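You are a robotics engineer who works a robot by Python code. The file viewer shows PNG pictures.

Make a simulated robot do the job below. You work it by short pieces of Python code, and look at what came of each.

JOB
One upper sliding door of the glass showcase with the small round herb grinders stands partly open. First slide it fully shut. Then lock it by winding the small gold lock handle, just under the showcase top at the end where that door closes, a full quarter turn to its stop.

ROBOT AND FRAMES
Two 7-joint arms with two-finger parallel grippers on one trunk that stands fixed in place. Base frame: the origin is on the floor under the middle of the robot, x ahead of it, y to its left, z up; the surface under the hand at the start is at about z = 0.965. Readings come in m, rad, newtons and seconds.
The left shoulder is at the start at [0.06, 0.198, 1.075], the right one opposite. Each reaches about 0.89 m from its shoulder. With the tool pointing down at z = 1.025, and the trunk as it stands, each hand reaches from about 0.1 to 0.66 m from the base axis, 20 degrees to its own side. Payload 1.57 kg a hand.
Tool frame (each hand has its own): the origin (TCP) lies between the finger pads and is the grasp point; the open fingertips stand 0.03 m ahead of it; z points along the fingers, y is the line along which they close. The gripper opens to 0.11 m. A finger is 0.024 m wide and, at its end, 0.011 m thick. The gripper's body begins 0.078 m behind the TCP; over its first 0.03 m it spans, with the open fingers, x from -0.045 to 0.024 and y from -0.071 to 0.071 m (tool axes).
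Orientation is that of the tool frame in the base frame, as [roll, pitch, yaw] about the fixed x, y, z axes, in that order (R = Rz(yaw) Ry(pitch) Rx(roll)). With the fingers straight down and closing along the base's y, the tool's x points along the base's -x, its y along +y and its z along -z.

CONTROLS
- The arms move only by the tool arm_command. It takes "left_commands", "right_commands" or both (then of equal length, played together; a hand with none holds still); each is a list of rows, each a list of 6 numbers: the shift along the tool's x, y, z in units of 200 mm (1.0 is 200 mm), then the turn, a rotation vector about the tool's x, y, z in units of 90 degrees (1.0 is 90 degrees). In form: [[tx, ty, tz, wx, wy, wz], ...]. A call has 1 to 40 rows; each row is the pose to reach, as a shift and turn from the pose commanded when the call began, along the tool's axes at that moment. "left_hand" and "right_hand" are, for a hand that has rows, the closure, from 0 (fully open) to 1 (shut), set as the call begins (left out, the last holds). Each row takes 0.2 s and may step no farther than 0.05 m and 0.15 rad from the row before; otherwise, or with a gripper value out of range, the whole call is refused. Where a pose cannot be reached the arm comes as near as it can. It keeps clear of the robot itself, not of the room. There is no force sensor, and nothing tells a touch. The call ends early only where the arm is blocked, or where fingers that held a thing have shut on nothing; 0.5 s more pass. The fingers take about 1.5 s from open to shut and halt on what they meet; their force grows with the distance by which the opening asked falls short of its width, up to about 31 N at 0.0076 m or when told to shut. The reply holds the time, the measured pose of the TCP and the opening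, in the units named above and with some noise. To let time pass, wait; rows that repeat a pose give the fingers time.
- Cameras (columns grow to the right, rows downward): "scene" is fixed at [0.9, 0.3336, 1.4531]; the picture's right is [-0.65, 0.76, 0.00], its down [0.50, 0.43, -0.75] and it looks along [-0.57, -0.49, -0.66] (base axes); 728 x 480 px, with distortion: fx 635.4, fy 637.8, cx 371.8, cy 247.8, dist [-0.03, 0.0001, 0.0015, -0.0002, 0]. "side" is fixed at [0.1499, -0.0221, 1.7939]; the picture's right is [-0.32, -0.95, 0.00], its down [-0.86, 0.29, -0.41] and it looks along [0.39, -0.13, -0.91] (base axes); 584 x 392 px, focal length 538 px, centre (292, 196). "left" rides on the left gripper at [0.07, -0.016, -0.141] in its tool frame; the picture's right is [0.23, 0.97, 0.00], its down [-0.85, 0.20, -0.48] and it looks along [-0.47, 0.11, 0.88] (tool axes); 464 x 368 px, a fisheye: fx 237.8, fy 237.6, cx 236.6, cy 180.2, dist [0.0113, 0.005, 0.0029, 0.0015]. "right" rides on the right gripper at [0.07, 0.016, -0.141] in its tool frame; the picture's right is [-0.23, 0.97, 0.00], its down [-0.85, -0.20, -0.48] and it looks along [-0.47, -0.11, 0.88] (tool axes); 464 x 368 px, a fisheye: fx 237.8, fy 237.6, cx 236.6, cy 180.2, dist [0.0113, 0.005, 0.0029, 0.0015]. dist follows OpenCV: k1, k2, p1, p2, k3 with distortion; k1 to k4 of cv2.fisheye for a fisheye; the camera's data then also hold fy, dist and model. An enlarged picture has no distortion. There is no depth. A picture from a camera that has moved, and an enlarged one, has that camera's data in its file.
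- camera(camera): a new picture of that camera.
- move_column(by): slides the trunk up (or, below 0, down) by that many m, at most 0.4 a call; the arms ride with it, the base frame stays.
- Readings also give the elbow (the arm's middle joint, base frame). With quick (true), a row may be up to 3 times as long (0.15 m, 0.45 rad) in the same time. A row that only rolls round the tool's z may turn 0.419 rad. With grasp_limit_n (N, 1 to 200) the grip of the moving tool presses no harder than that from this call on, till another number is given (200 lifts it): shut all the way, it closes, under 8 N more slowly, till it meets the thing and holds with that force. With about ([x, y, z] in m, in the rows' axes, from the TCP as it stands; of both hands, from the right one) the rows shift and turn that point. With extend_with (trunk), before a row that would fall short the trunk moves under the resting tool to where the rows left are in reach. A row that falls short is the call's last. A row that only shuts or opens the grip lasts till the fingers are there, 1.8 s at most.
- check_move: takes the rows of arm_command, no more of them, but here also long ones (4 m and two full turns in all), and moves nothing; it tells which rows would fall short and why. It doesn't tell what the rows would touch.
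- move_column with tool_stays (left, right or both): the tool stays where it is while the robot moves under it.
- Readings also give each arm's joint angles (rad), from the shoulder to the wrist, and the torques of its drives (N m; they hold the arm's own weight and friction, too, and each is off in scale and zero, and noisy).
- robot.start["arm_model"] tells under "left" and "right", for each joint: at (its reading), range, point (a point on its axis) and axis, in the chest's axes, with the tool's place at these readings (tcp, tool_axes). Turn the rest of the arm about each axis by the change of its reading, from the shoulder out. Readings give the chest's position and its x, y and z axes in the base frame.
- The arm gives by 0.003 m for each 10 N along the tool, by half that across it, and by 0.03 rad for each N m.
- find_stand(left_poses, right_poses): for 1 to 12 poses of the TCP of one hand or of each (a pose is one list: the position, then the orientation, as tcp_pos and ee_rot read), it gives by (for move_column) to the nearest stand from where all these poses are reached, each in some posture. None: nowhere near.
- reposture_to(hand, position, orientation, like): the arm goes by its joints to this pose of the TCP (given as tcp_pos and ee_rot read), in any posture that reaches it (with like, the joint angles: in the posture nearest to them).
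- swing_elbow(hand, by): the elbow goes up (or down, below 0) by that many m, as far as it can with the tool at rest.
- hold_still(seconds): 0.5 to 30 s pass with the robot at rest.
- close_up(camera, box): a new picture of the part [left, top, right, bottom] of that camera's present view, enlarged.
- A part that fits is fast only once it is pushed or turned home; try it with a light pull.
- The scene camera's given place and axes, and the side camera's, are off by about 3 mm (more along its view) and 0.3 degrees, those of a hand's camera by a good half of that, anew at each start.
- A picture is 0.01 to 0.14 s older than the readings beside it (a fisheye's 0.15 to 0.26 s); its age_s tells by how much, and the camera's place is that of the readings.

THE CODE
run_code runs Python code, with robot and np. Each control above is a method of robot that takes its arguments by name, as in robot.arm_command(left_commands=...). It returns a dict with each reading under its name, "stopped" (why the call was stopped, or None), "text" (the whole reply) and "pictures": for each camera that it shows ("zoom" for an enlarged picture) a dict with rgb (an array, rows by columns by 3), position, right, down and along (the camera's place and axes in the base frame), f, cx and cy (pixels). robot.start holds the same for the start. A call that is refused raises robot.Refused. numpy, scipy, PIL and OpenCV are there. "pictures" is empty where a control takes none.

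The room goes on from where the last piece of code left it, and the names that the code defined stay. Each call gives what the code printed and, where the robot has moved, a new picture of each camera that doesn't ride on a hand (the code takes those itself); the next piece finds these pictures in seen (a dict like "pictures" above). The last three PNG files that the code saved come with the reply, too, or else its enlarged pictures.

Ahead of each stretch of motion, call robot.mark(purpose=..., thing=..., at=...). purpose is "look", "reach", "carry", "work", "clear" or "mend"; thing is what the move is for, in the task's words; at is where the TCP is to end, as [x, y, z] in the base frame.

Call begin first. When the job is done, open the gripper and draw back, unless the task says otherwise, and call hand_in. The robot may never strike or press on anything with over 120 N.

Request:
begin()

```text
The code runs in /workdir/runs/start0.
clock: 0.0
left_tcp_pos: [0.4733, 0.1611, 1.0563]
left_ee_rot: [3.141, 0.0, 3.141]
left_grip_width: 0.1098
left_joint angles: [-0.635, 0.239, -0.424, 1.731, -0.255, 1.276, 0.304]
left_joint torques: [-3.86, -5.87, 3.34, -7.27, 0.07, -0.06, -0.05]
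left_elbow: [0.1526, 0.2499, 1.3639]
right_tcp_pos: [0.4588, -0.2806, 1.0583]
right_ee_rot: [-3.141, -0.001, 3.141]
right_grip_width: 0.1102
right_joint angles: [0.075, 0.098, 0.082, 1.763, -0.372, 1.302, 0.11]
right_joint torques: [-3.74, -9.79, 3.48, -6.88, -0.11, 0.12, -0.05]
right_elbow: [0.1246, -0.3041, 1.3581]
trunk travel left (down, up): [-0.523, 0.067]
chest position: [0.0023, -0.0007, 1.0739]
chest axes: [[1.0, 0.0, -0.0014], [0.0, 1.0, 0.0003], [0.0014, -0.0003, 1.0]]
at 0 s; pictures: scene, side
```

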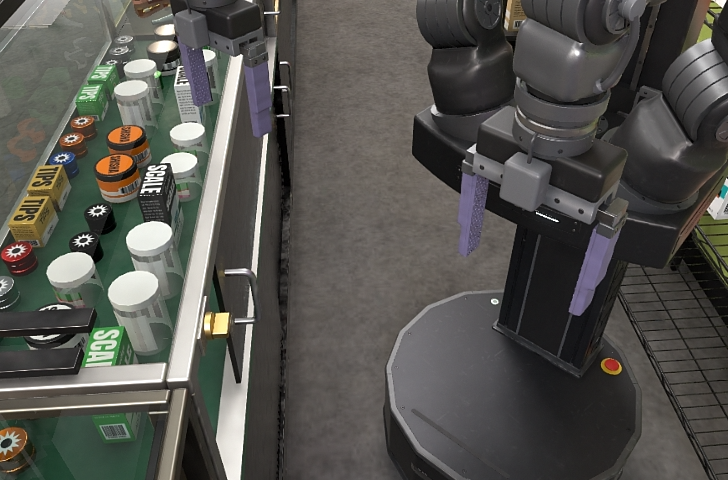

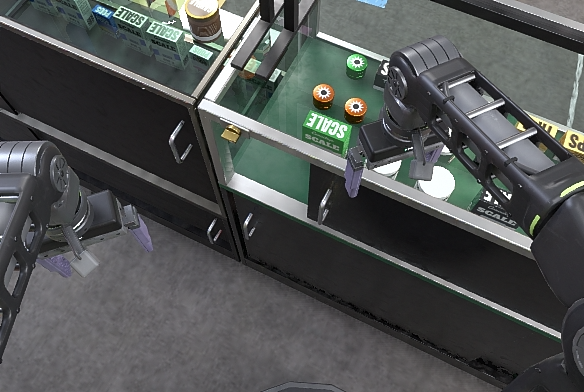

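```python
from PIL import Image
import json
print(robot.start.keys())
for k,v in robot.start['pictures'].items():
    print(k,{a:b for a,b in v.items() if a!='rgb'})
print(robot.start['arm_model'])
z1=robot.close_up(camera='scene',box=[170,250,290,370])
z2=robot.close_up(camera='side',box=[190,90,370,250])
print(z1['text'])
print({a:b for a,b in z1['pictures']['zoom'].items() if a!='rgb'}, z1['pictures']['zoom']['rgb'].shape)
```

```text
dict_keys(['stopped', 'text', 'clock', 'left_tcp_pos', 'left_ee_rot', 'left_grip_width', 'left_joint angles', 'left_joint torques', 'left_elbow', 'right_tcp_pos', 'right_ee_rot', 'right_grip_width', 'right_joint angles', 'right_joint torques', 'right_elbow', 'trunk travel left (down, up)', 'chest position', 'chest axes', 'pictures', 'arm_model'])
scene {'position': array([0.9   , 0.3336, 1.4531]), 'right': array([-0.6497,  0.7602,  0.    ]), 'down': array([ 0.5043,  0.431 , -0.7483]), 'along': array([-0.5688, -0.4862, -0.6634]), 'f': 635.4, 'cx': 371.8, 'cy': 247.8, 'fy': 637.8, 'dist': array([-0.03  ,  0.0001,  0.0015, -0.0002,  0.    ]), 'model': 'radial', 'age_s': 0.052}
right {'position': array([ 0.3906, -0.265 ,  1.1997]), 'right': array([2.283e-01, 9.736e-01, 8.000e-04]), 'down': array([ 0.8544, -0.2007,  0.4793]), 'along': array([ 0.4668, -0.1088, -0.8776]), 'f': 237.8, 'cx': 236.6, 'cy': 180.2, 'fy': 237.6, 'dist': array([0.0113, 0.005 , 0.0029, 0.0015]), 'model': 'fisheye', 'age_s': 0.164}
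left {'position': array([0.4035, 0.1435, 1.2004]), 'right': array([-0.2263,  0.974 ,  0.0021]), 'down': array([0.8558, 0.1979, 0.4778]), 'along': array([ 0.465 ,  0.1099, -0.8785]), 'f': 237.8, 'cx': 236.6, 'cy': 180.2, 'fy': 237.6, 'dist': array([0.0113, 0.005 , 0.0029, 0.0015]), 'model': 'fisheye', 'age_s': 0.197}
side {'position': array([ 0.1499, -0.0221,  1.7939]), 'right': array([-0.3206, -0.9472,  0.    ]), 'down': array([-0.8621,  0.2918, -0.4143]), 'along': array([ 0.3924, -0.1328, -0.9101]), 'f': 538.5, 'cx': 292.0, 'cy': 196.0, 'age_s': 0.052}
{'left': {'at': [-0.6353, 0.23981, -0.42394, 1.73224, -0.25482, 1.27671, 0.30316], 'range': [[-2.25147, 2.25147], [-1.46608, 2.05949], [-2.56563, 2.56563], [0.03491, 2.56563], [-2.86234, 2.86234], [-1.41372, 1.41372], [-3.00197, 3.00197]], 'point': [[0.0587, 0.1438, -0.1503], [0.0585, 0.1988, 0.0003], [0.076, 0.2173, 0.0891], [0.1515, 0.2514, 0.2914], [0.2618, 0.2264, 0.2939], [0.47, 0.1613, 0.2283], [0.4701, 0.1613, 0.1583]], 'axis': [[-0.0013, 0.3432, 0.9393], [0.5939, 0.756, -0.2754], [-0.1898, -0.201, -0.961], [0.2197, 0.9453, -0.2411], [-0.914, 0.2858, 0.288], [0.2985, 0.9544, 0.0003], [-0.0019, 0.0003, 1.0]], 'slides': [False, False, False, False, False, False, False], 'tcp': [0.4704, 0.1612, -0.0147], 'tool_axes': [[-1.0, 0.0, -0.0019], [0.0, 1.0, -0.0003], [0.0019, -0.0003, -1.0]]}, 'right': {'at': [0.07522, 0.09826, 0.08133, 1.76226, -0.37263, 1.30184, 0.10908], 'range': [[-2.25147, 2.25147], [-1.46608, 2.05949], [-2.56563, 2.56563], [0.03491, 2.56563], [-2.86234, 2.86234], [-1.41372, 1.41372], [-3.00197, 3.00197]], 'point': [[0.0587, -0.1432, -0.1502], [0.0585, -0.1981, 0.0004], [0.0674, -0.2302, 0.0866], [0.1241, -0.3038, 0.2844], [0.2372, -0.3046, 0.2885], [0.4556, -0.2807, 0.2284], [0.4557, -0.2807, 0.1584]],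 'axis': [[0.0013, 0.3426, -0.9395], [0.0747, 0.9368, 0.3417], [0.0966, -0.3479, 0.9326], [-0.0062, 0.9367, 0.3501], [0.9588, 0.105, -0.2641], [-0.1092, 0.994, -0.0011], [0.0018, -0.0009, -1.0]], 'slides': [False, False, False, False, False, False, False], 'tcp': [0.456, -0.2809, -0.0146], 'tool_axes': [[-1.0, -0.0003, -0.0018], [-0.0003, 1.0, -0.0009], [0.0018, -0.0009, -1.0]]}}
3.99 times; it has an f, cx and cy of its own
{'position': array([0.9   , 0.3336, 1.4531]), 'right': array([-0.6497,  0.7602,  0.    ]), 'down': array([ 0.5043,  0.431 , -0.7483]), 'along': array([-0.5688, -0.4862, -0.6634]), 'f': 2538.0, 'cx': 931.8, 'cy': -8.5, 'age_s': 0.052} (479, 728, 3)
at 0 s; pictures: 002_zoom.png, 003_zoom.png
```

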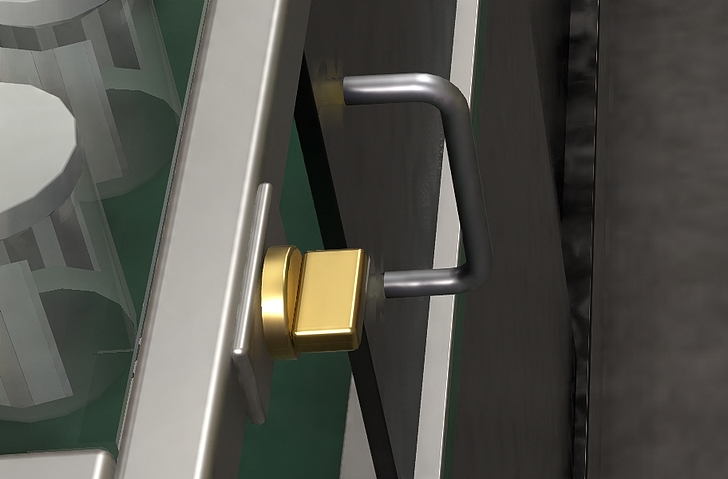

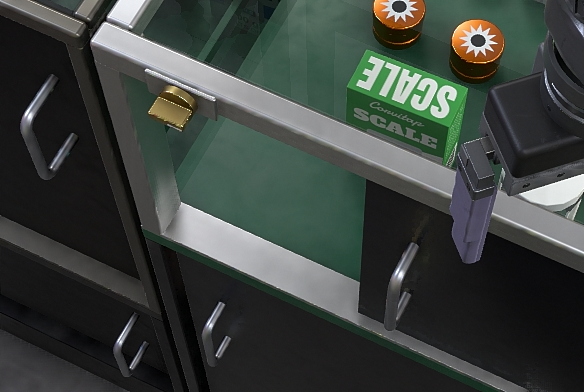

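```python
import cv2
from scipy.spatial.transform import Rotation as Rot
def ray(p,u,v):
    f=p['f']; fy=p.get('fy',f)
    K=np.array([[f,0,p['cx']],[0,fy,p['cy']],[0,0,1.]])
    pt=np.array([[[u,v]]],float)
    if p.get('model')=='fisheye': x,y=cv2.fisheye.undistortPoints(pt,K,np.array(p['dist'],float)).ravel()
    elif p.get('model')=='radial': x,y=cv2.undistortPoints(pt,K,np.array(p['dist'],float)).ravel()
    else: x,y=(u-p['cx'])/f,(v-p['cy'])/fy
    d=x*np.array(p['right'])+y*np.array(p['down'])+np.array(p['along'])
    return np.array(p['position'],float), d/np.linalg.norm(d)
def proj(p,P):
    P=np.atleast_2d(np.array(P,float))-p['position']
    c=np.stack([P@p['right'],P@p['down'],P@p['along']],1)
    f=p['f']; fy=p.get('fy',f)
    K=np.array([[f,0,p['cx']],[0,fy,p['cy']],[0,0,1.]])
    if p.get('model')=='fisheye': return cv2.fisheye.projectPoints(c.reshape(-1,1,3),np.zeros(3),np.zeros(3),K,np.array(p['dist'],float))[0].reshape(-1,2)
    D=np.array(p['dist'],float) if p.get('model')=='radial' else np.zeros(5)
    return cv2.projectPoints(c,np.zeros(3),np.zeros(3),K,D)[0].reshape(-1,2)
def tri(*obs):
    A=np.zeros((3,3));b=np.zeros(3);rs=[]
    for p,u,v in obs:
        o,d=ray(p,u,v);M=np.eye(3)-np.outer(d,d);A+=M;b+=M@o;rs.append((o,M))
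    X=np.linalg.solve(A,b)
    return X,[round(float(np.linalg.norm(M@(X-o))),4) for o,M in rs]
def onz(p,u,v,z):
    o,d=ray(p,u,v);return o+d*(z-o[2])/d[2]
def save(p,name,s=1):
    im=Image.fromarray(p['rgb'])
    if s!=1: im=im.resize((int(im.width*s),int(im.height*s)),Image.LANCZOS)
    im.save(name)
np.set_printoptions(precision=4,suppress=True)
Z1=z1['pictures']['zoom'];Z2=z2['pictures']['zoom']
Z3=robot.close_up(camera='side',box=[190,100,280,160])['pictures']['zoom']
Z4=robot.close_up(camera='side',box=[280,170,370,230])['pictures']['zoom']
save(Z3,'a.png',2);save(Z4,'b.png',2)
Image.fromarray(np.hstack([robot.start['pictures'][k]['rgb'] for k in ('left','right')])).resize((1856,736),Image.LANCZOS).save('c.png')
```

```text
at 0 s; pictures: a.png, b.png, c.png
```

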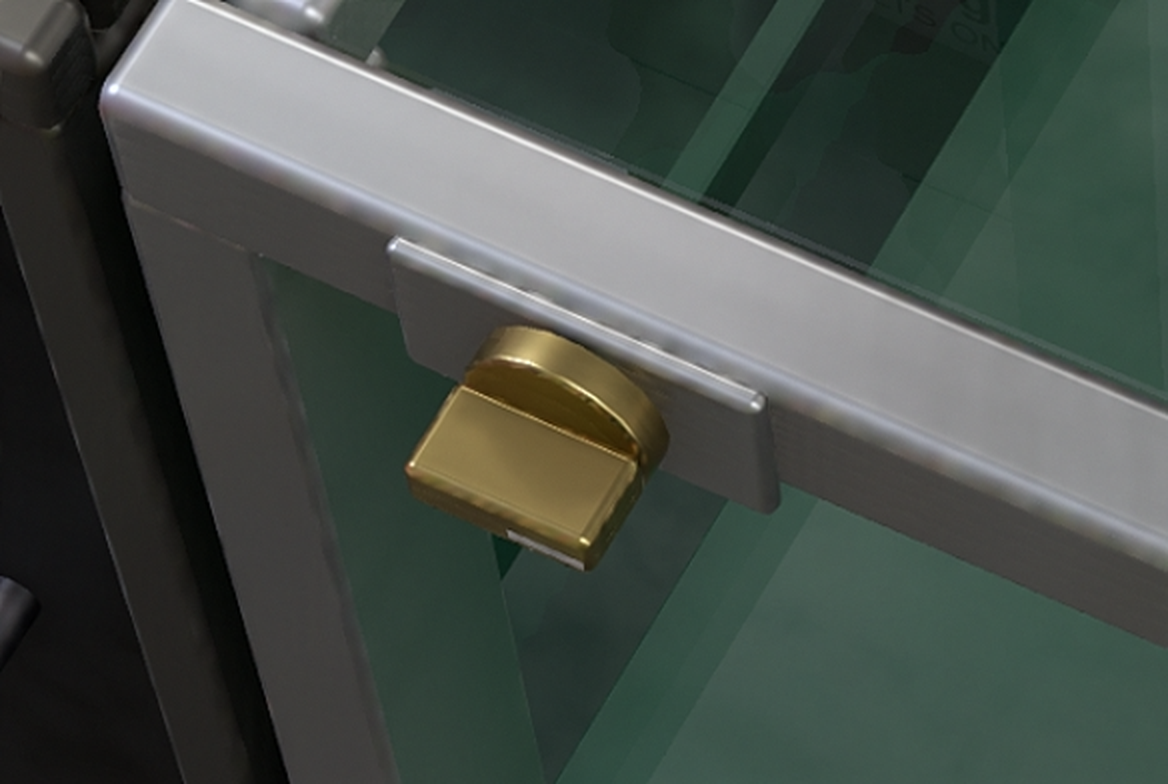

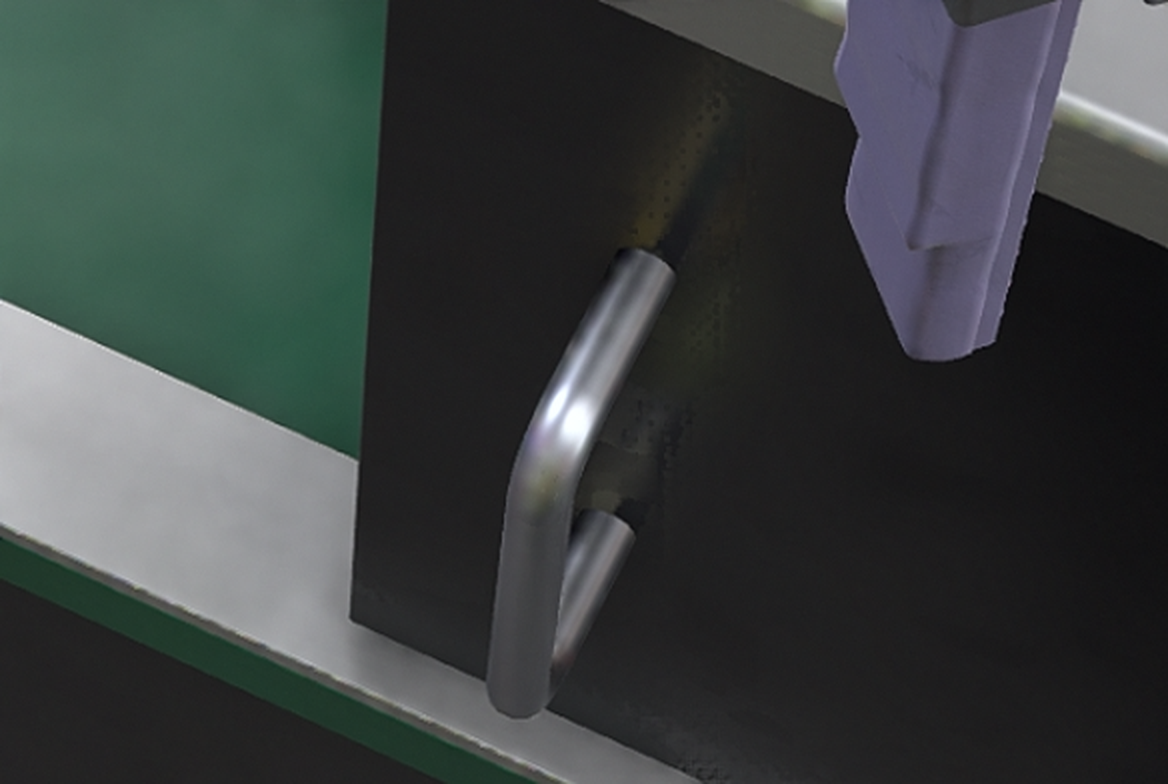

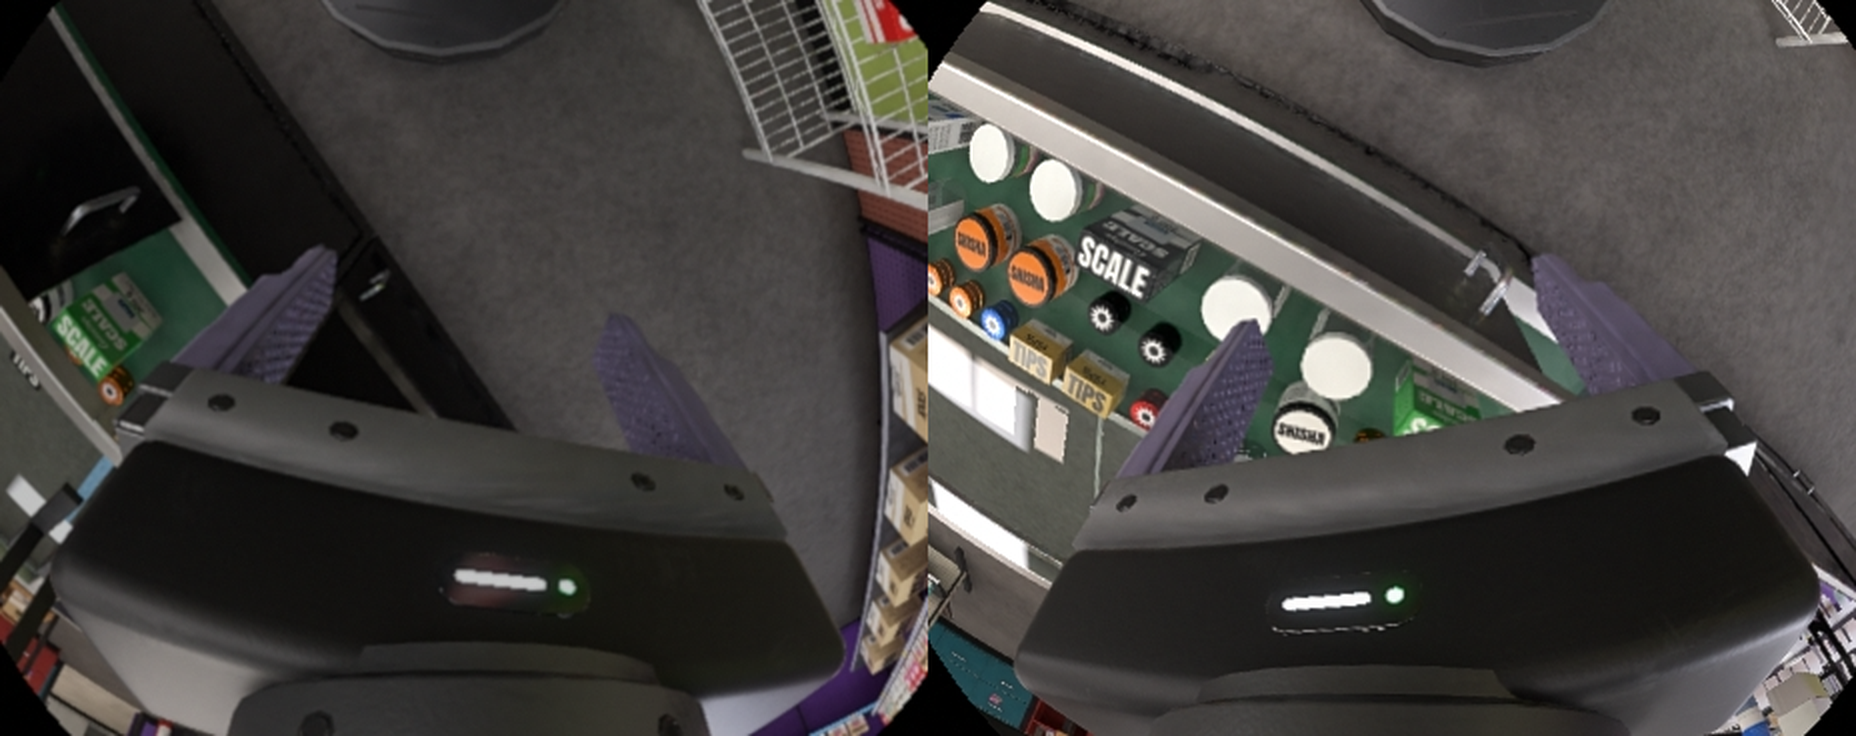

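```python
Z5=robot.close_up(camera='scene',box=[150,290,271,370])['pictures']['zoom']
Z6=robot.close_up(camera='scene',box=[130,340,251,420])['pictures']['zoom']
save(Z5,'a.png',2);save(Z6,'b.png',2);save(Z1,'c.png',2)
print('handle top root',tri((Z1,344,90),(Z4,646/2,268/2)))
print('handle bot root',tri((Z1,384,284),(Z4,610/2,528/2)))
print('handle top corner',tri((Z1,452,87),(Z4,545/2,440/2)))
print('handle bot corner',tri((Z1,479,280),(Z4,516/2,705/2)))
print('key top outer far(+s)',tri((Z1,353,331),(Z3,411/2,466/2)))
print('key top outer near',tri((Z1,361,251),(Z3,586/2,541/2)))
print('key top in far',tri((Z1,295,334),(Z3,461/2,387/2)))
print('key top in near',tri((Z1,306,253),(Z3,635/2,460/2)))
print('plate top far',tri((Z1,238,352),(Z3,395/2,242/2)))
print('plate top near',tri((Z1,265,186),(Z3,759/2,400/2)))
```

```text
handle top root (array([ 0.5482, -0.235 ,  0.8425]), [0.0006, 0.0006])
handle bot root (array([ 0.5482, -0.2357,  0.7417]), [0.0007, 0.0007])
handle top corner (array([ 0.5244, -0.2088,  0.844 ]), [0.0017, 0.0017])
handle bot corner (array([ 0.5238, -0.2104,  0.7417]), [0.0005, 0.0005])
key top outer far(+s) (array([ 0.6678, -0.0626,  0.9509]), [0.0003, 0.0003])
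key top outer near (array([ 0.6483, -0.0825,  0.9511]), [0.0002, 0.0002])
key top in far (array([ 0.6781, -0.073 ,  0.9509]), [0.0, 0.0])
key top in near (array([ 0.6585, -0.0927,  0.9515]), [0.0001, 0.0001])
plate top far (array([ 0.6964, -0.0698,  0.9626]), [0.0001, 0.0001])
plate top near (array([ 0.6554, -0.1107,  0.9627]), [0.0001, 0.0001])
at 0 s; pictures: a.png, b.png, c.png
```

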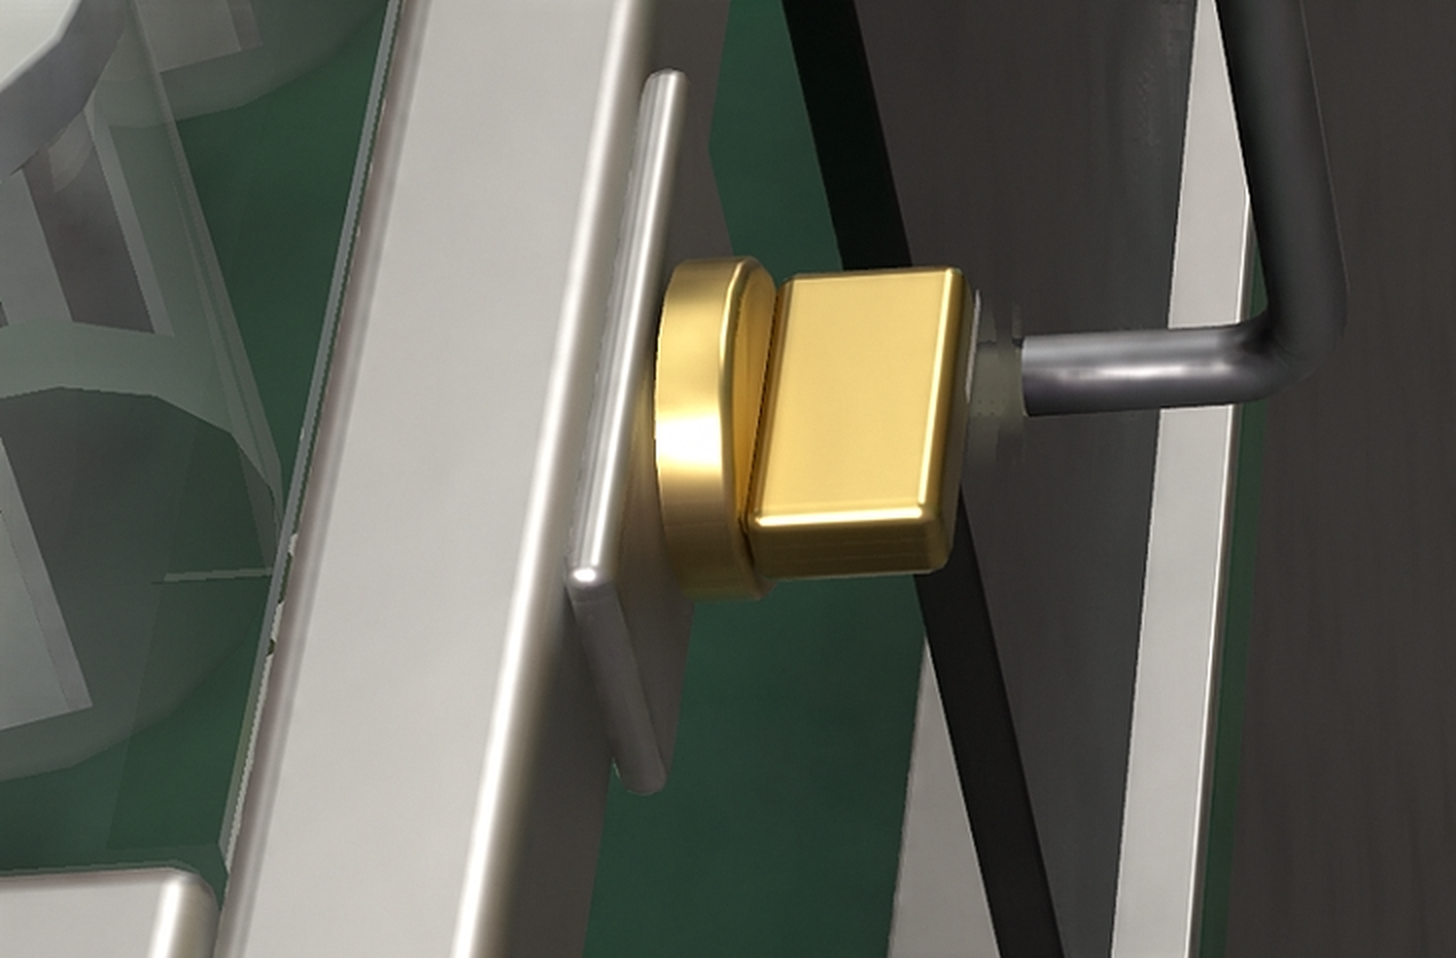

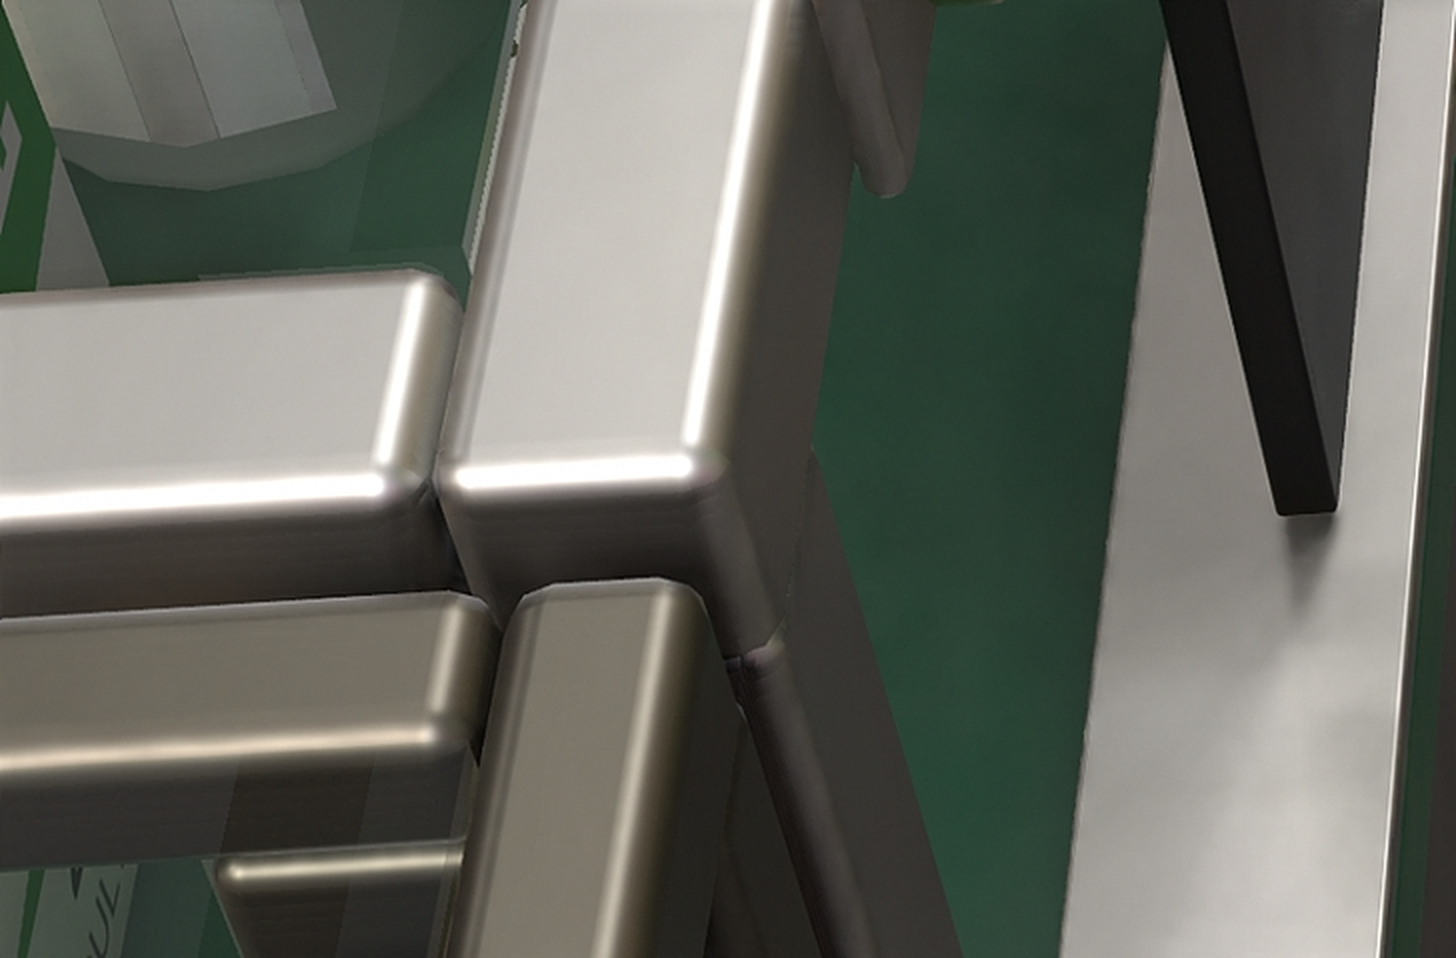

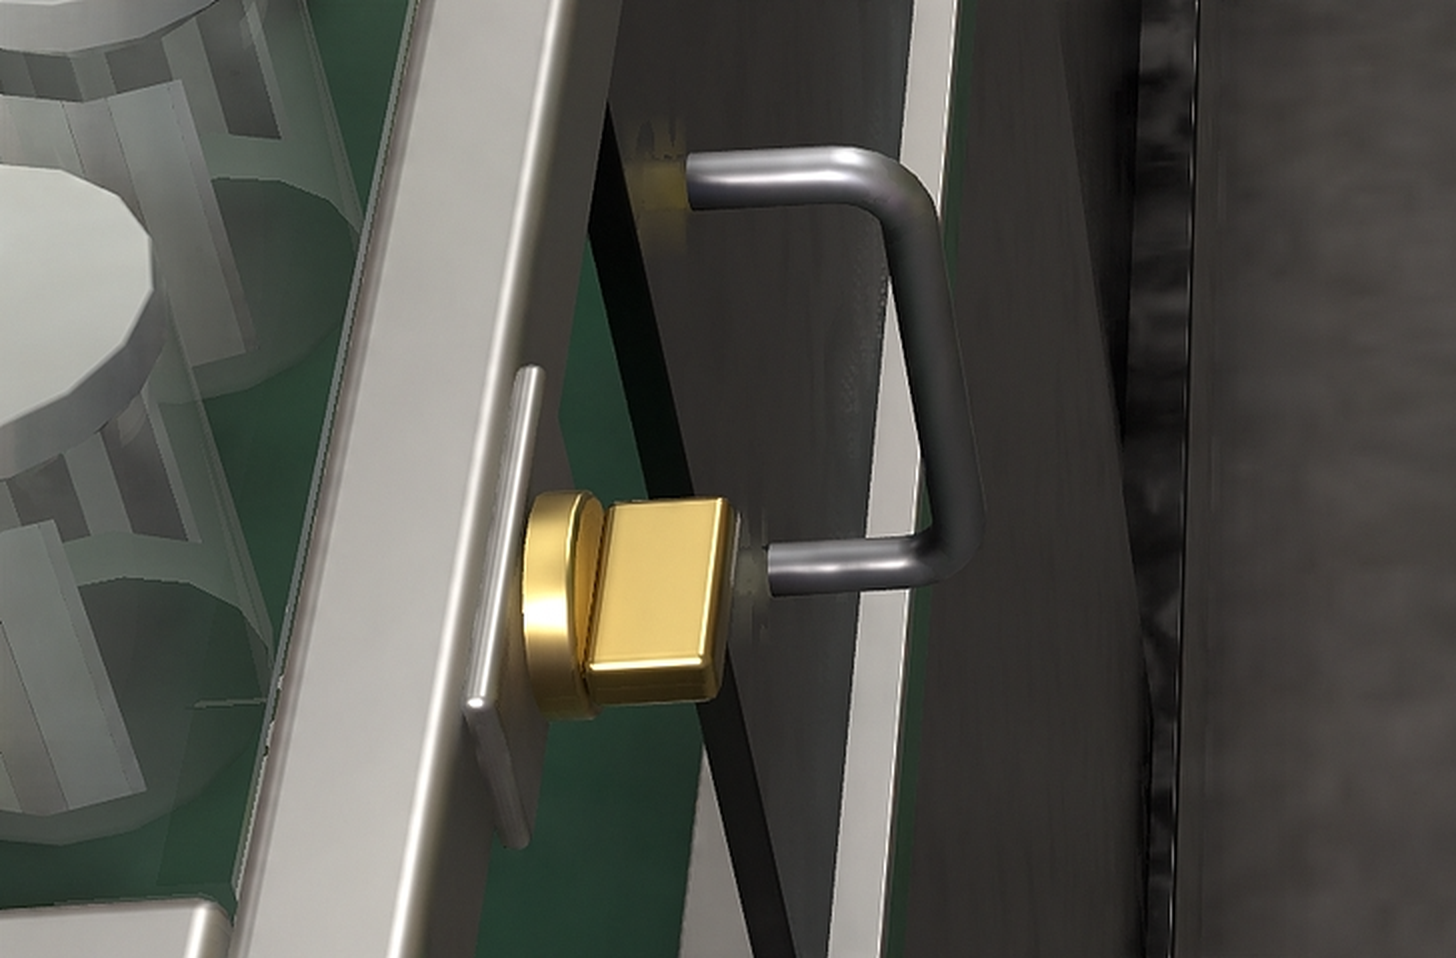

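```python
SC=robot.start['pictures']['scene'];SD=robot.start['pictures']['side']
corner=tri((Z6,712/2,470/2),(Z3,108/2,97/2));print('corner',corner)
dbot=tri((Z6,1338/2,511/2),(Z4,351/2,619/2));print('door bottom front corner',dbot)
ptop=tri((Z6,813/2,447/2),(Z3,258/2,254/2));print('post inner top',ptop)
kb=tri((Z5,946/2,568/2),(Z3,412/2,498/2));print('key bottom outer far',kb)
kt=tri((Z5,930/2,514/2),(Z3,409/2,467/2));print('key top outer far',kt)
a=onz(SC,190,380,0.966);b=onz(SC,242,60,0.966);print(a,b,np.degrees(np.arctan2(*(a-b)[[1,0]])))
a=onz(Z2,91,44,0.966);b=onz(Z2,584,243,0.966);print(a,b,np.degrees(np.arctan2(*(a-b)[[1,0]])))
print('post bottom',onz(Z2,163,234,dbot[0][2]),onz(Z2,180,204,dbot[0][2]))
Z7=robot.close_up(camera='side',box=[190,150,280,210])['pictures']['zoom']
save(Z7,'a.png',2);save(SD,'b.png',3);save(SC,'c.png',2.5)
```

```text
corner (array([ 0.7335, -0.0377,  0.961 ]), [0.0004, 0.0004])
door bottom front corner (array([ 0.5802, -0.204 ,  0.6514]), [0.0001, 0.0001])
post inner top (array([ 0.7181, -0.0519,  0.936 ]), [0.0004, 0.0004])
key bottom outer far (array([ 0.6674, -0.062 ,  0.9437]), [0.0001, 0.0001])
key top outer far (array([ 0.6677, -0.0624,  0.951 ]), [0.0002, 0.0002])
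[ 0.7349 -0.0321  0.966 ] [ 0.2554 -0.515   0.966 ] 45.201093991863225
[ 0.7291 -0.0369  0.966 ] [ 0.4605 -0.3195  0.966 ] 46.45094729536025
post bottom [ 0.7169 -0.0535  0.6514] [ 0.7427 -0.0779  0.6514]
at 0 s; pictures: a.png, b.png, c.png
```

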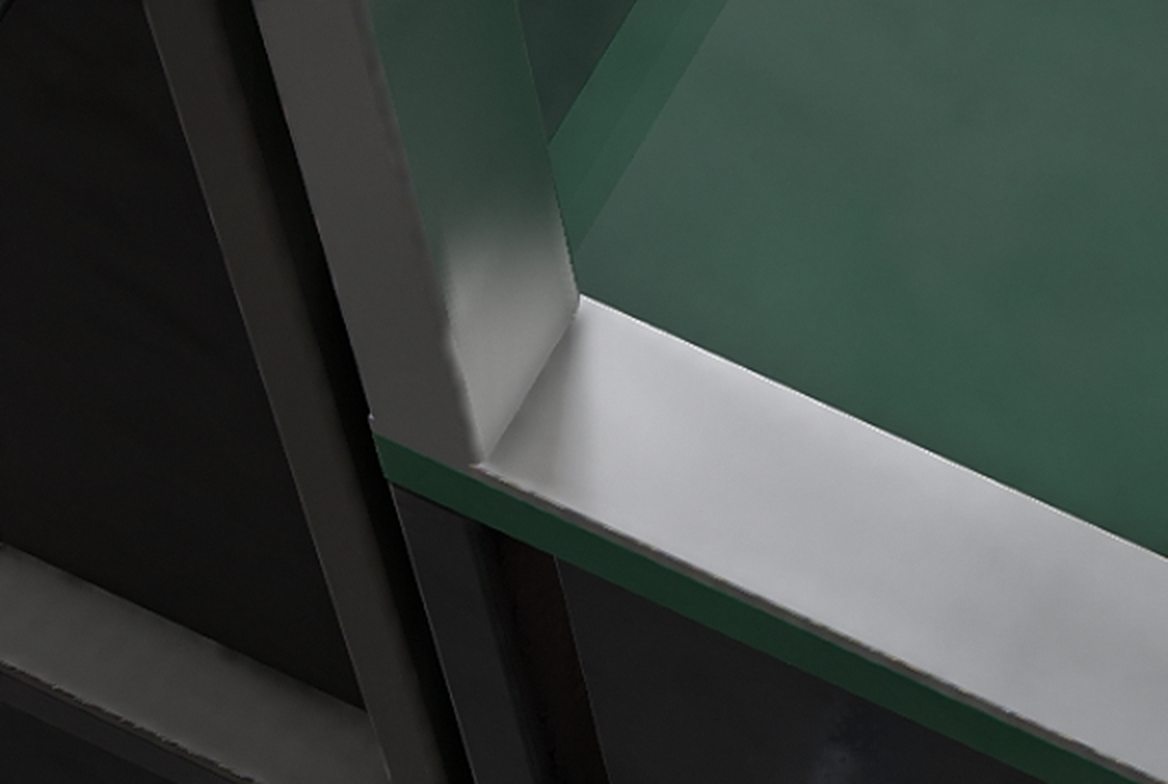

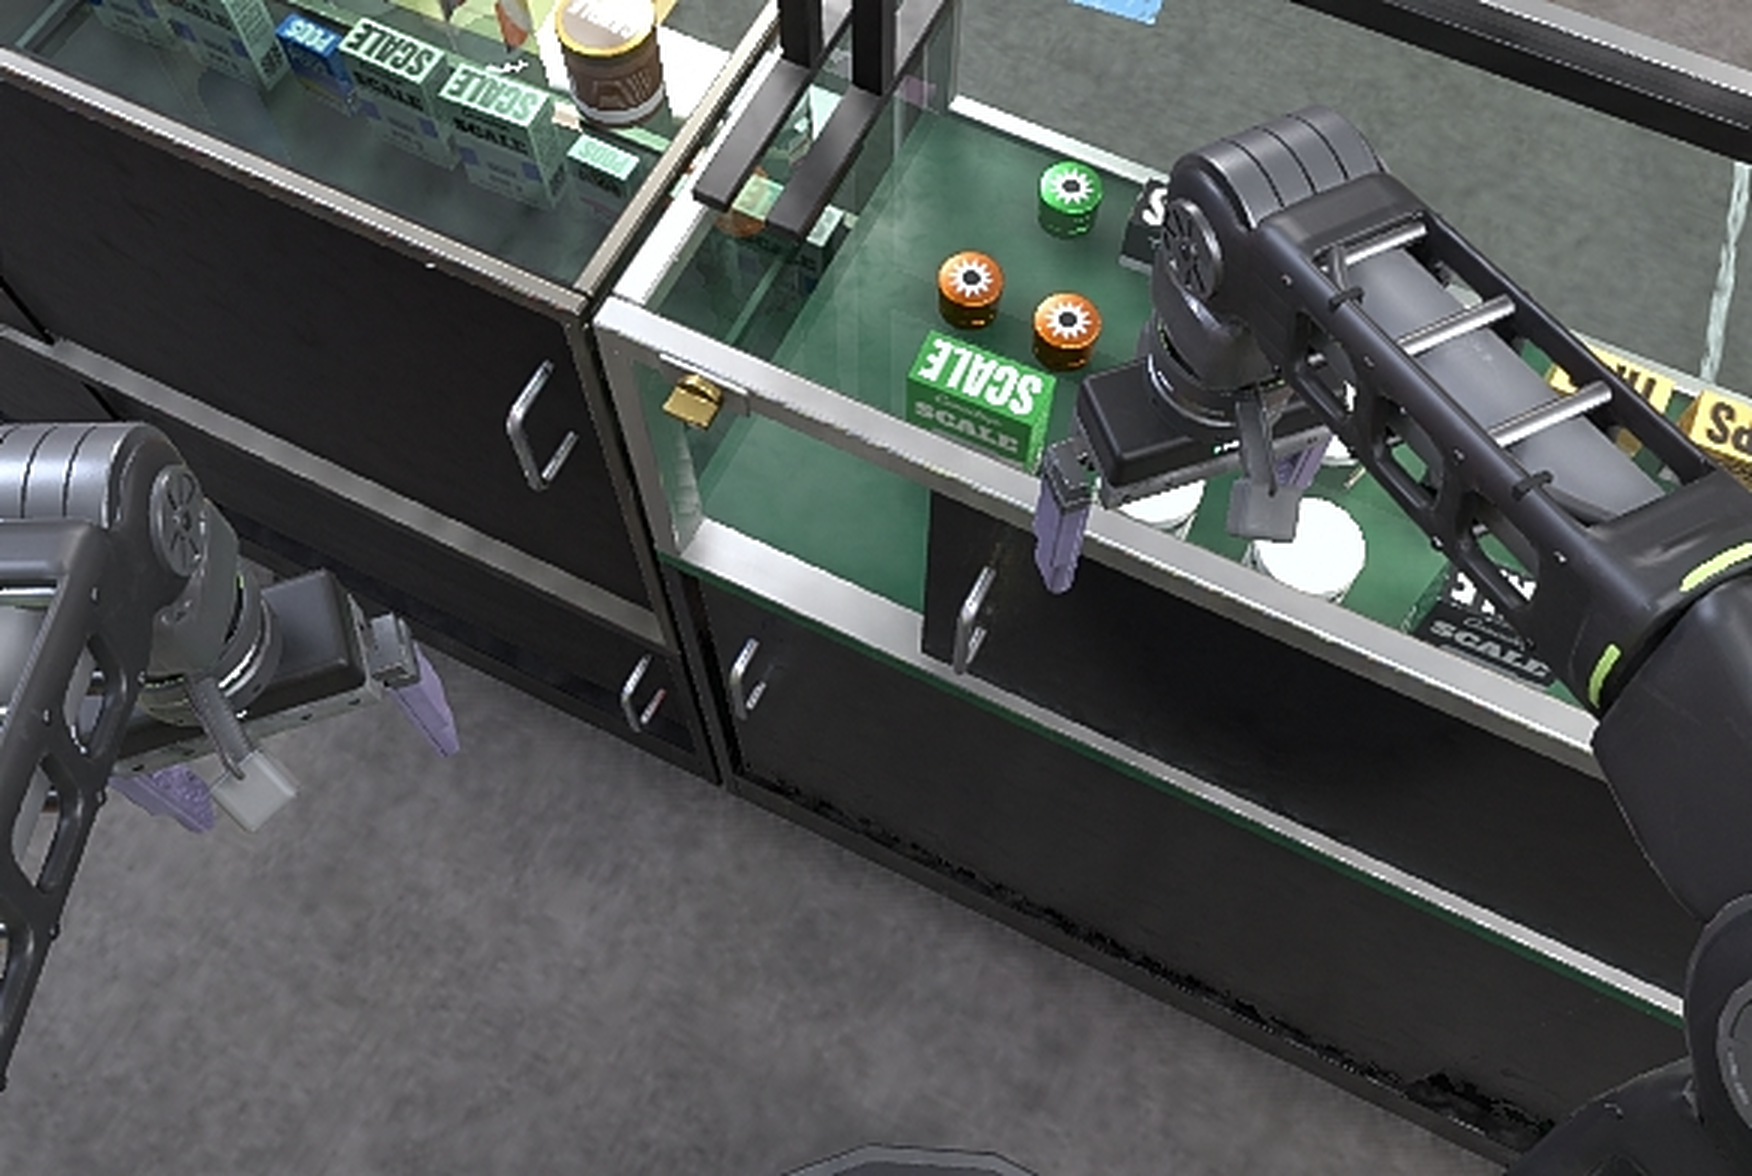

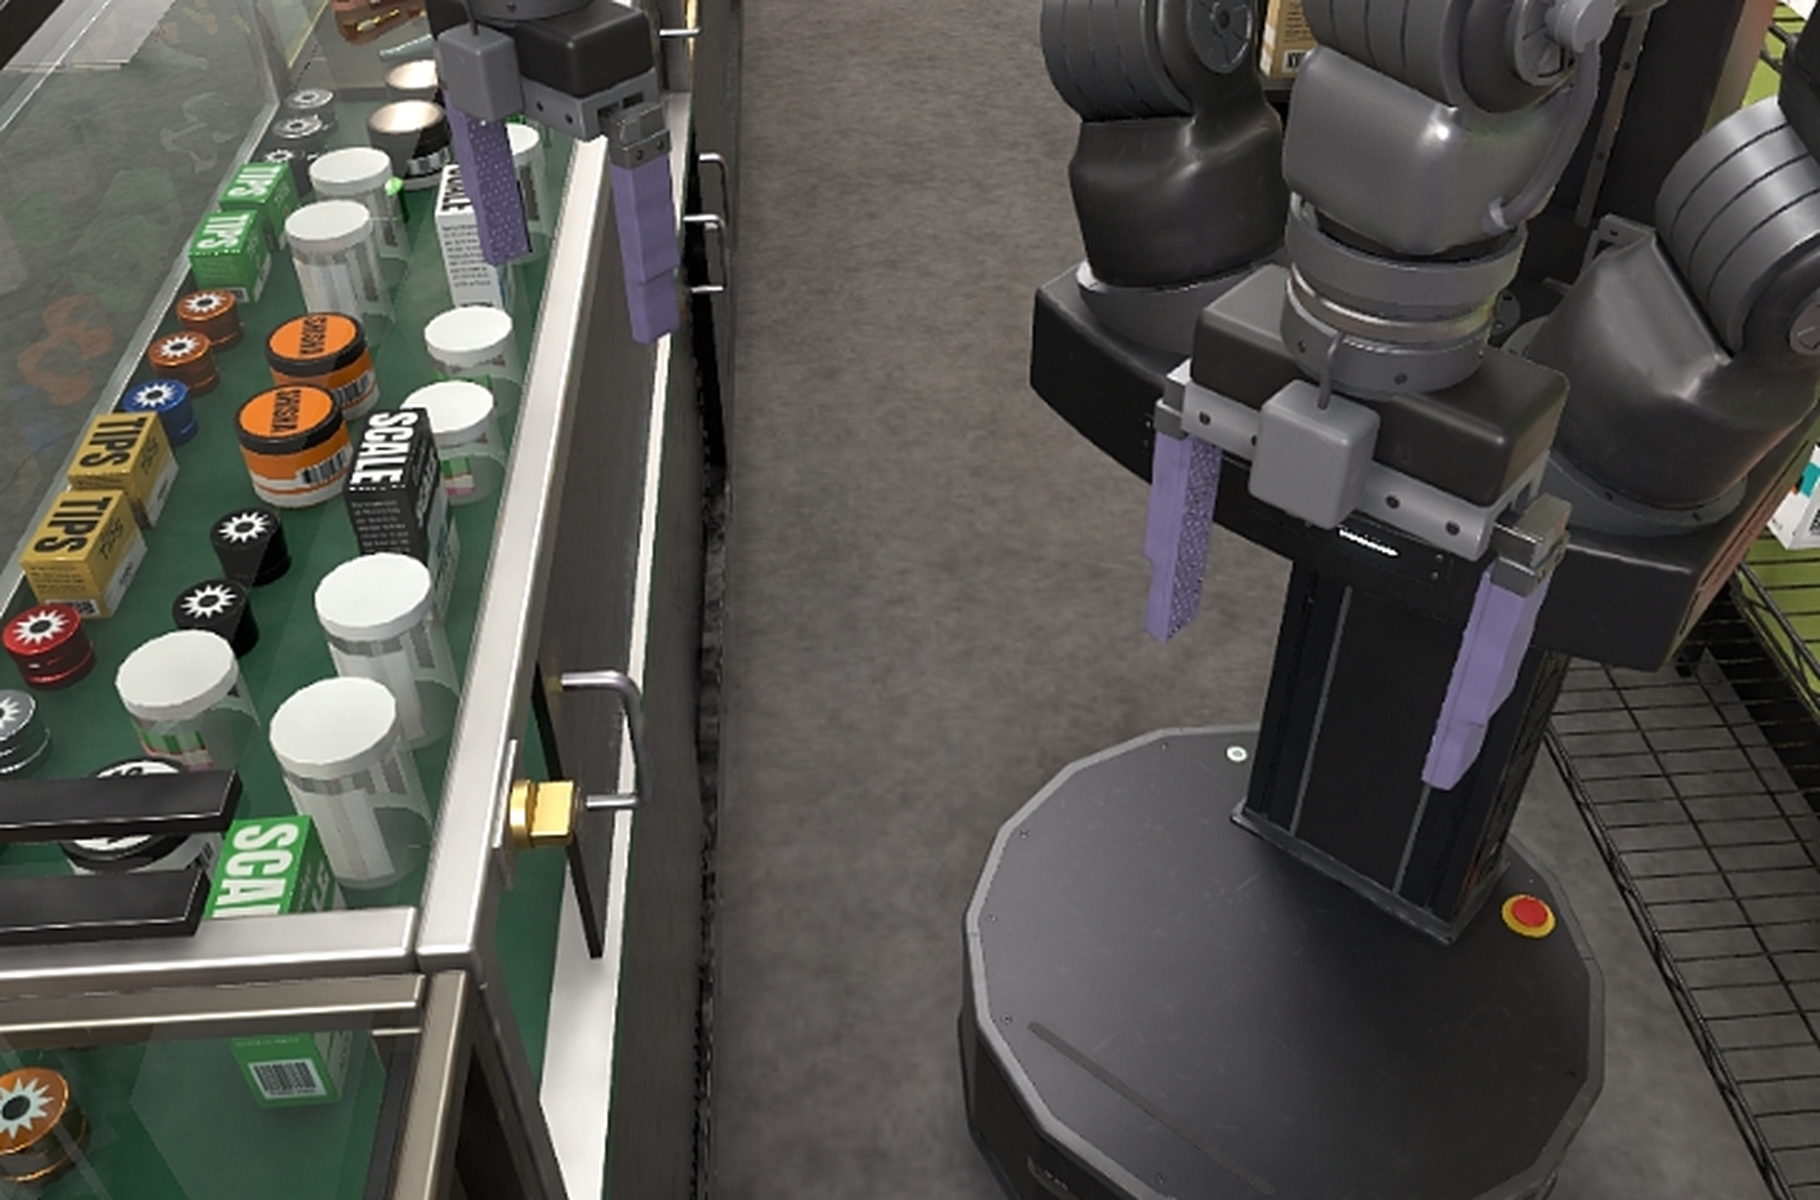

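```python
# direction from sill edges
for p,(u1,v1),(u2,v2),z in [(Z7,(485/2,466/2),(1100/2,756/2),0.65),(Z7,(582/2,295/2),(1166/2,559/2),0.65),(SD,(680/3,557/3),(1680/3,1022/3),0.65),(SD,(600/3,322/3),(1590/3,748/3),0.963),(SC,(606/2.5,1190/2.5),(668/2.5,370/2.5),0.65),(SC,(420/2.5,935/2.5),(578/2.5,145/2.5),0.965)]:
    a=onz(p,u1,v1,z);b=onz(p,u2,v2,z);print(np.degrees(np.arctan2(*(a-b)[[1,0]])))
ang=np.radians(45.3)
S=np.array([np.cos(ang),np.sin(ang),0]);N=np.array([np.sin(ang),-np.cos(ang),0]);UP=np.array([0,0,1.])
def sn(P): return np.array([P@S,P@N,P[2]])
def W(s,n,z): return s*S+n*N+z*UP
for nm,P in dict(root=[0.5482,-0.2353,0.84],bar=[0.5238,-0.2104,0.74],door=dbot[0],post=ptop[0],k1=[0.6678,-0.0626,0.9509],k2=[0.6483,-0.0825,0.9511],k3=[0.6781,-0.073,0.9509],k4=[0.6585,-0.0927,0.9515],pl1=[0.6964,-0.0698,0.9626],pl2=[0.6554,-0.1107,0.9627],postb=onz(Z7,485/2,462/2,0.65),postb2=onz(Z7,579/2,303/2,0.65)).items(): print(nm,sn(np.array(P)))
R0=Rot.from_euler('xyz',robot.start['left_ee_rot']);P0=np.array(robot.start['left_tcp_pos'])
RH=Rot.from_matrix(np.stack([-UP,S,N],1));print(np.linalg.det(RH.as_matrix()),np.cross(-UP,S),N)
def rows(poses,P,R):
    return [list(R.inv().apply(p-P)/0.2)+list((R.inv()*r).as_rotvec()/(np.pi/2)) for p,r in poses]
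bar=np.array([0.5238,-0.2104,0.795]);key=np.array([0.6632,-0.0777,0.947])
RK0=RH*Rot.from_rotvec([0,0,-np.pi/2])
poses=[(bar-0.08*N,RH),(bar-0.01*N,RH),(bar-0.01*N+0.21*S,RH),(bar-0.08*N+0.21*S,RH),(key-0.08*N,RK0),(key-0.025*N,RK0),(key-0.025*N,RH)]
c=robot.check_move(left_commands=rows(poses,P0,R0));print(c)
```

```text
44.30558340486644
44.93295556898233
44.625533543674386
45.045401800566076
45.18700506919741
45.010977235529204
root [0.2183 0.5552 0.84  ]
bar [0.2189 0.5203 0.74  ]
door [0.2631 0.5559 0.6514]
post [0.4682 0.5469 0.936 ]
k1 [0.4252 0.5187 0.9509]
k2 [0.3974 0.5188 0.9511]
k3 [0.4251 0.5333 0.9509]
k4 [0.3973 0.5333 0.9515]
pl1 [0.4402 0.5441 0.9626]
pl2 [0.3823 0.5437 0.9627]
postb [0.4668 0.548  0.65  ]
postb2 [0.467  0.5839 0.65  ]
0.999999999999999 [ 0.7108 -0.7034  0.    ] [ 0.7108 -0.7034  0.    ]
{'stopped': None, 'text': 'every row is in reach', 'every row is in reach': '', 'pictures': {}}
at 0 s; pictures: scene, side
```

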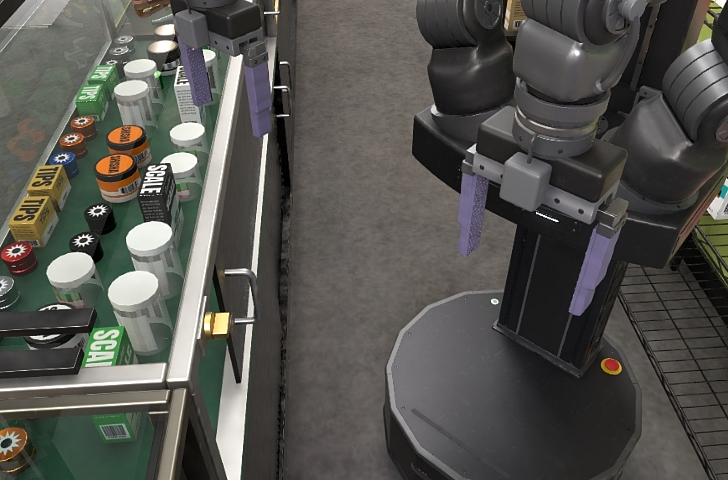

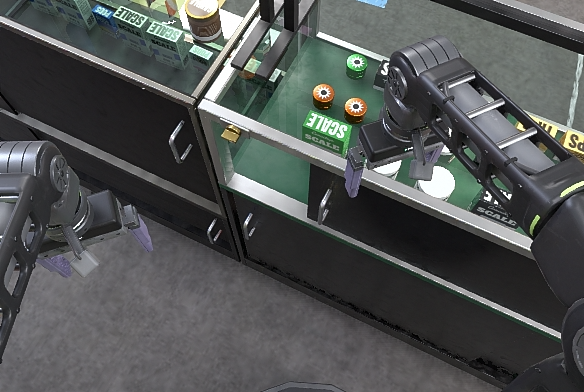

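```python
ang=np.radians(45.0)
S=np.array([np.cos(ang),np.sin(ang),0]);N=np.array([np.sin(ang),-np.cos(ang),0])
CP,CR=P0.copy(),R0
def ease(n,a=0.25):
    t=(np.arange(n)+0.5)/n
    v=np.minimum(1,np.minimum(t,1-t)/a+0.1)
    return np.cumsum(v)/v.sum()
def path(P1,R1,n,ctrl=None,P=None,R=None,a=0.25):
    P=CP if P is None else P;R=CR if R is None else R
    rv=(R.inv()*R1).as_rotvec();out=[]
    pts=[P]+list(ctrl or [])+[P1]
    for t in ease(n,a):
        q=pts
        while len(q)>1:q=[(1-t)*q[i]+t*q[i+1] for i in range(len(q)-1)]
        out.append((q[0],R*Rot.from_rotvec(rv*t)))
    return out
def show(r):
    p=np.array(r['left_tcp_pos']);R=Rot.from_euler('xyz',r['left_ee_rot'])
    print('stopped',r['stopped'],'clock',r['clock'],'snz',sn(p),'cmd',sn(CP),'rot vs RH',np.degrees((RH.inv()*R).as_rotvec()),'err',np.degrees((CR.inv()*R).as_rotvec()),'grip',r['left_grip_width'])
    print(' q',r['left_joint angles'],'tau',r['left_joint torques'],'elbow',r['left_elbow'],'chest',r['chest position'],'right',r['right_tcp_pos'])
def go(poses,**kw):
    global CP,CR,last
    r=robot.arm_command(left_commands=rows(poses,CP,CR),**kw)
    CP,CR=poses[-1][0].copy(),poses[-1][1]
    last=r;show(r)
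    if r['stopped']:print(r['text'])
    return r
bar=np.array([0.5238,-0.2104,0.797])
pre=bar-0.065*N
ps=path(pre,RH,18,ctrl=[W(0.25,0.36,0.83)])
c=robot.check_move(left_commands=rows(ps,CP,CR));print(c['text'])
if 'every row is in reach' in c['text']:
    robot.mark(purpose='reach',thing='handle of the upper sliding door',at=list(bar-0.008*N))
    r=go(ps,left_hand=0.55)
    print(r['text'])
    L1=robot.camera(camera='left')['pictures']['left'];save(L1,'a.png',3)
```

```text
every row is in reach
stopped None clock 6.1 snz [0.2205 0.4528 0.7999] cmd [0.2216 0.4542 0.797 ] rot vs RH [-0.0093  0.0941  0.0416] err [-0.0093  0.0941  0.0416] grip 0.0497
 q [0.017, 1.461, 0.255, 1.99, -0.62, -1.407, -0.649] tau [-4.63, -10.25, 6.49, 0.07, -0.6, -1.25, -0.05] elbow [0.3724, 0.1946, 1.0721] chest [0.0016, 0.0, 1.0719] right [0.4588, -0.281, 1.0584]
clock: 6.1
left_tcp_pos: [0.4761, -0.1643, 0.7999]
left_ee_rot: [2.725, 1.569, 1.945]
left_grip_width: 0.0497
left_joint angles: [0.017, 1.461, 0.255, 1.99, -0.62, -1.407, -0.649]
left_joint torques: [-4.63, -10.25, 6.49, 0.07, -0.6, -1.25, -0.05]
left_elbow: [0.3724, 0.1946, 1.0721]
right_tcp_pos: [0.4588, -0.281, 1.0584]
right_ee_rot: [-3.141, -0.001, 3.141]
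right_grip_width: 0.1102
right_joint angles: [0.079, 0.098, 0.086, 1.756, -0.372, 1.311, 0.108]
right_joint torques: [-3.55, -9.55, 3.56, -7.1, -0.11, 0.14, -0.08]
right_elbow: [0.1284, -0.3049, 1.3534]
left joints allow a turn about the tool's z of: [2.269, -4.363]
trunk travel left (down, up): [-0.523, 0.067]
chest position: [0.0016, 0.0, 1.0719]
chest axes: [[1.0, 0.0, -0.0016], [0.0, 1.0, 0.0007], [0.0016, -0.0007, 1.0]]
at 6 s; pictures: scene, side, a.png
```

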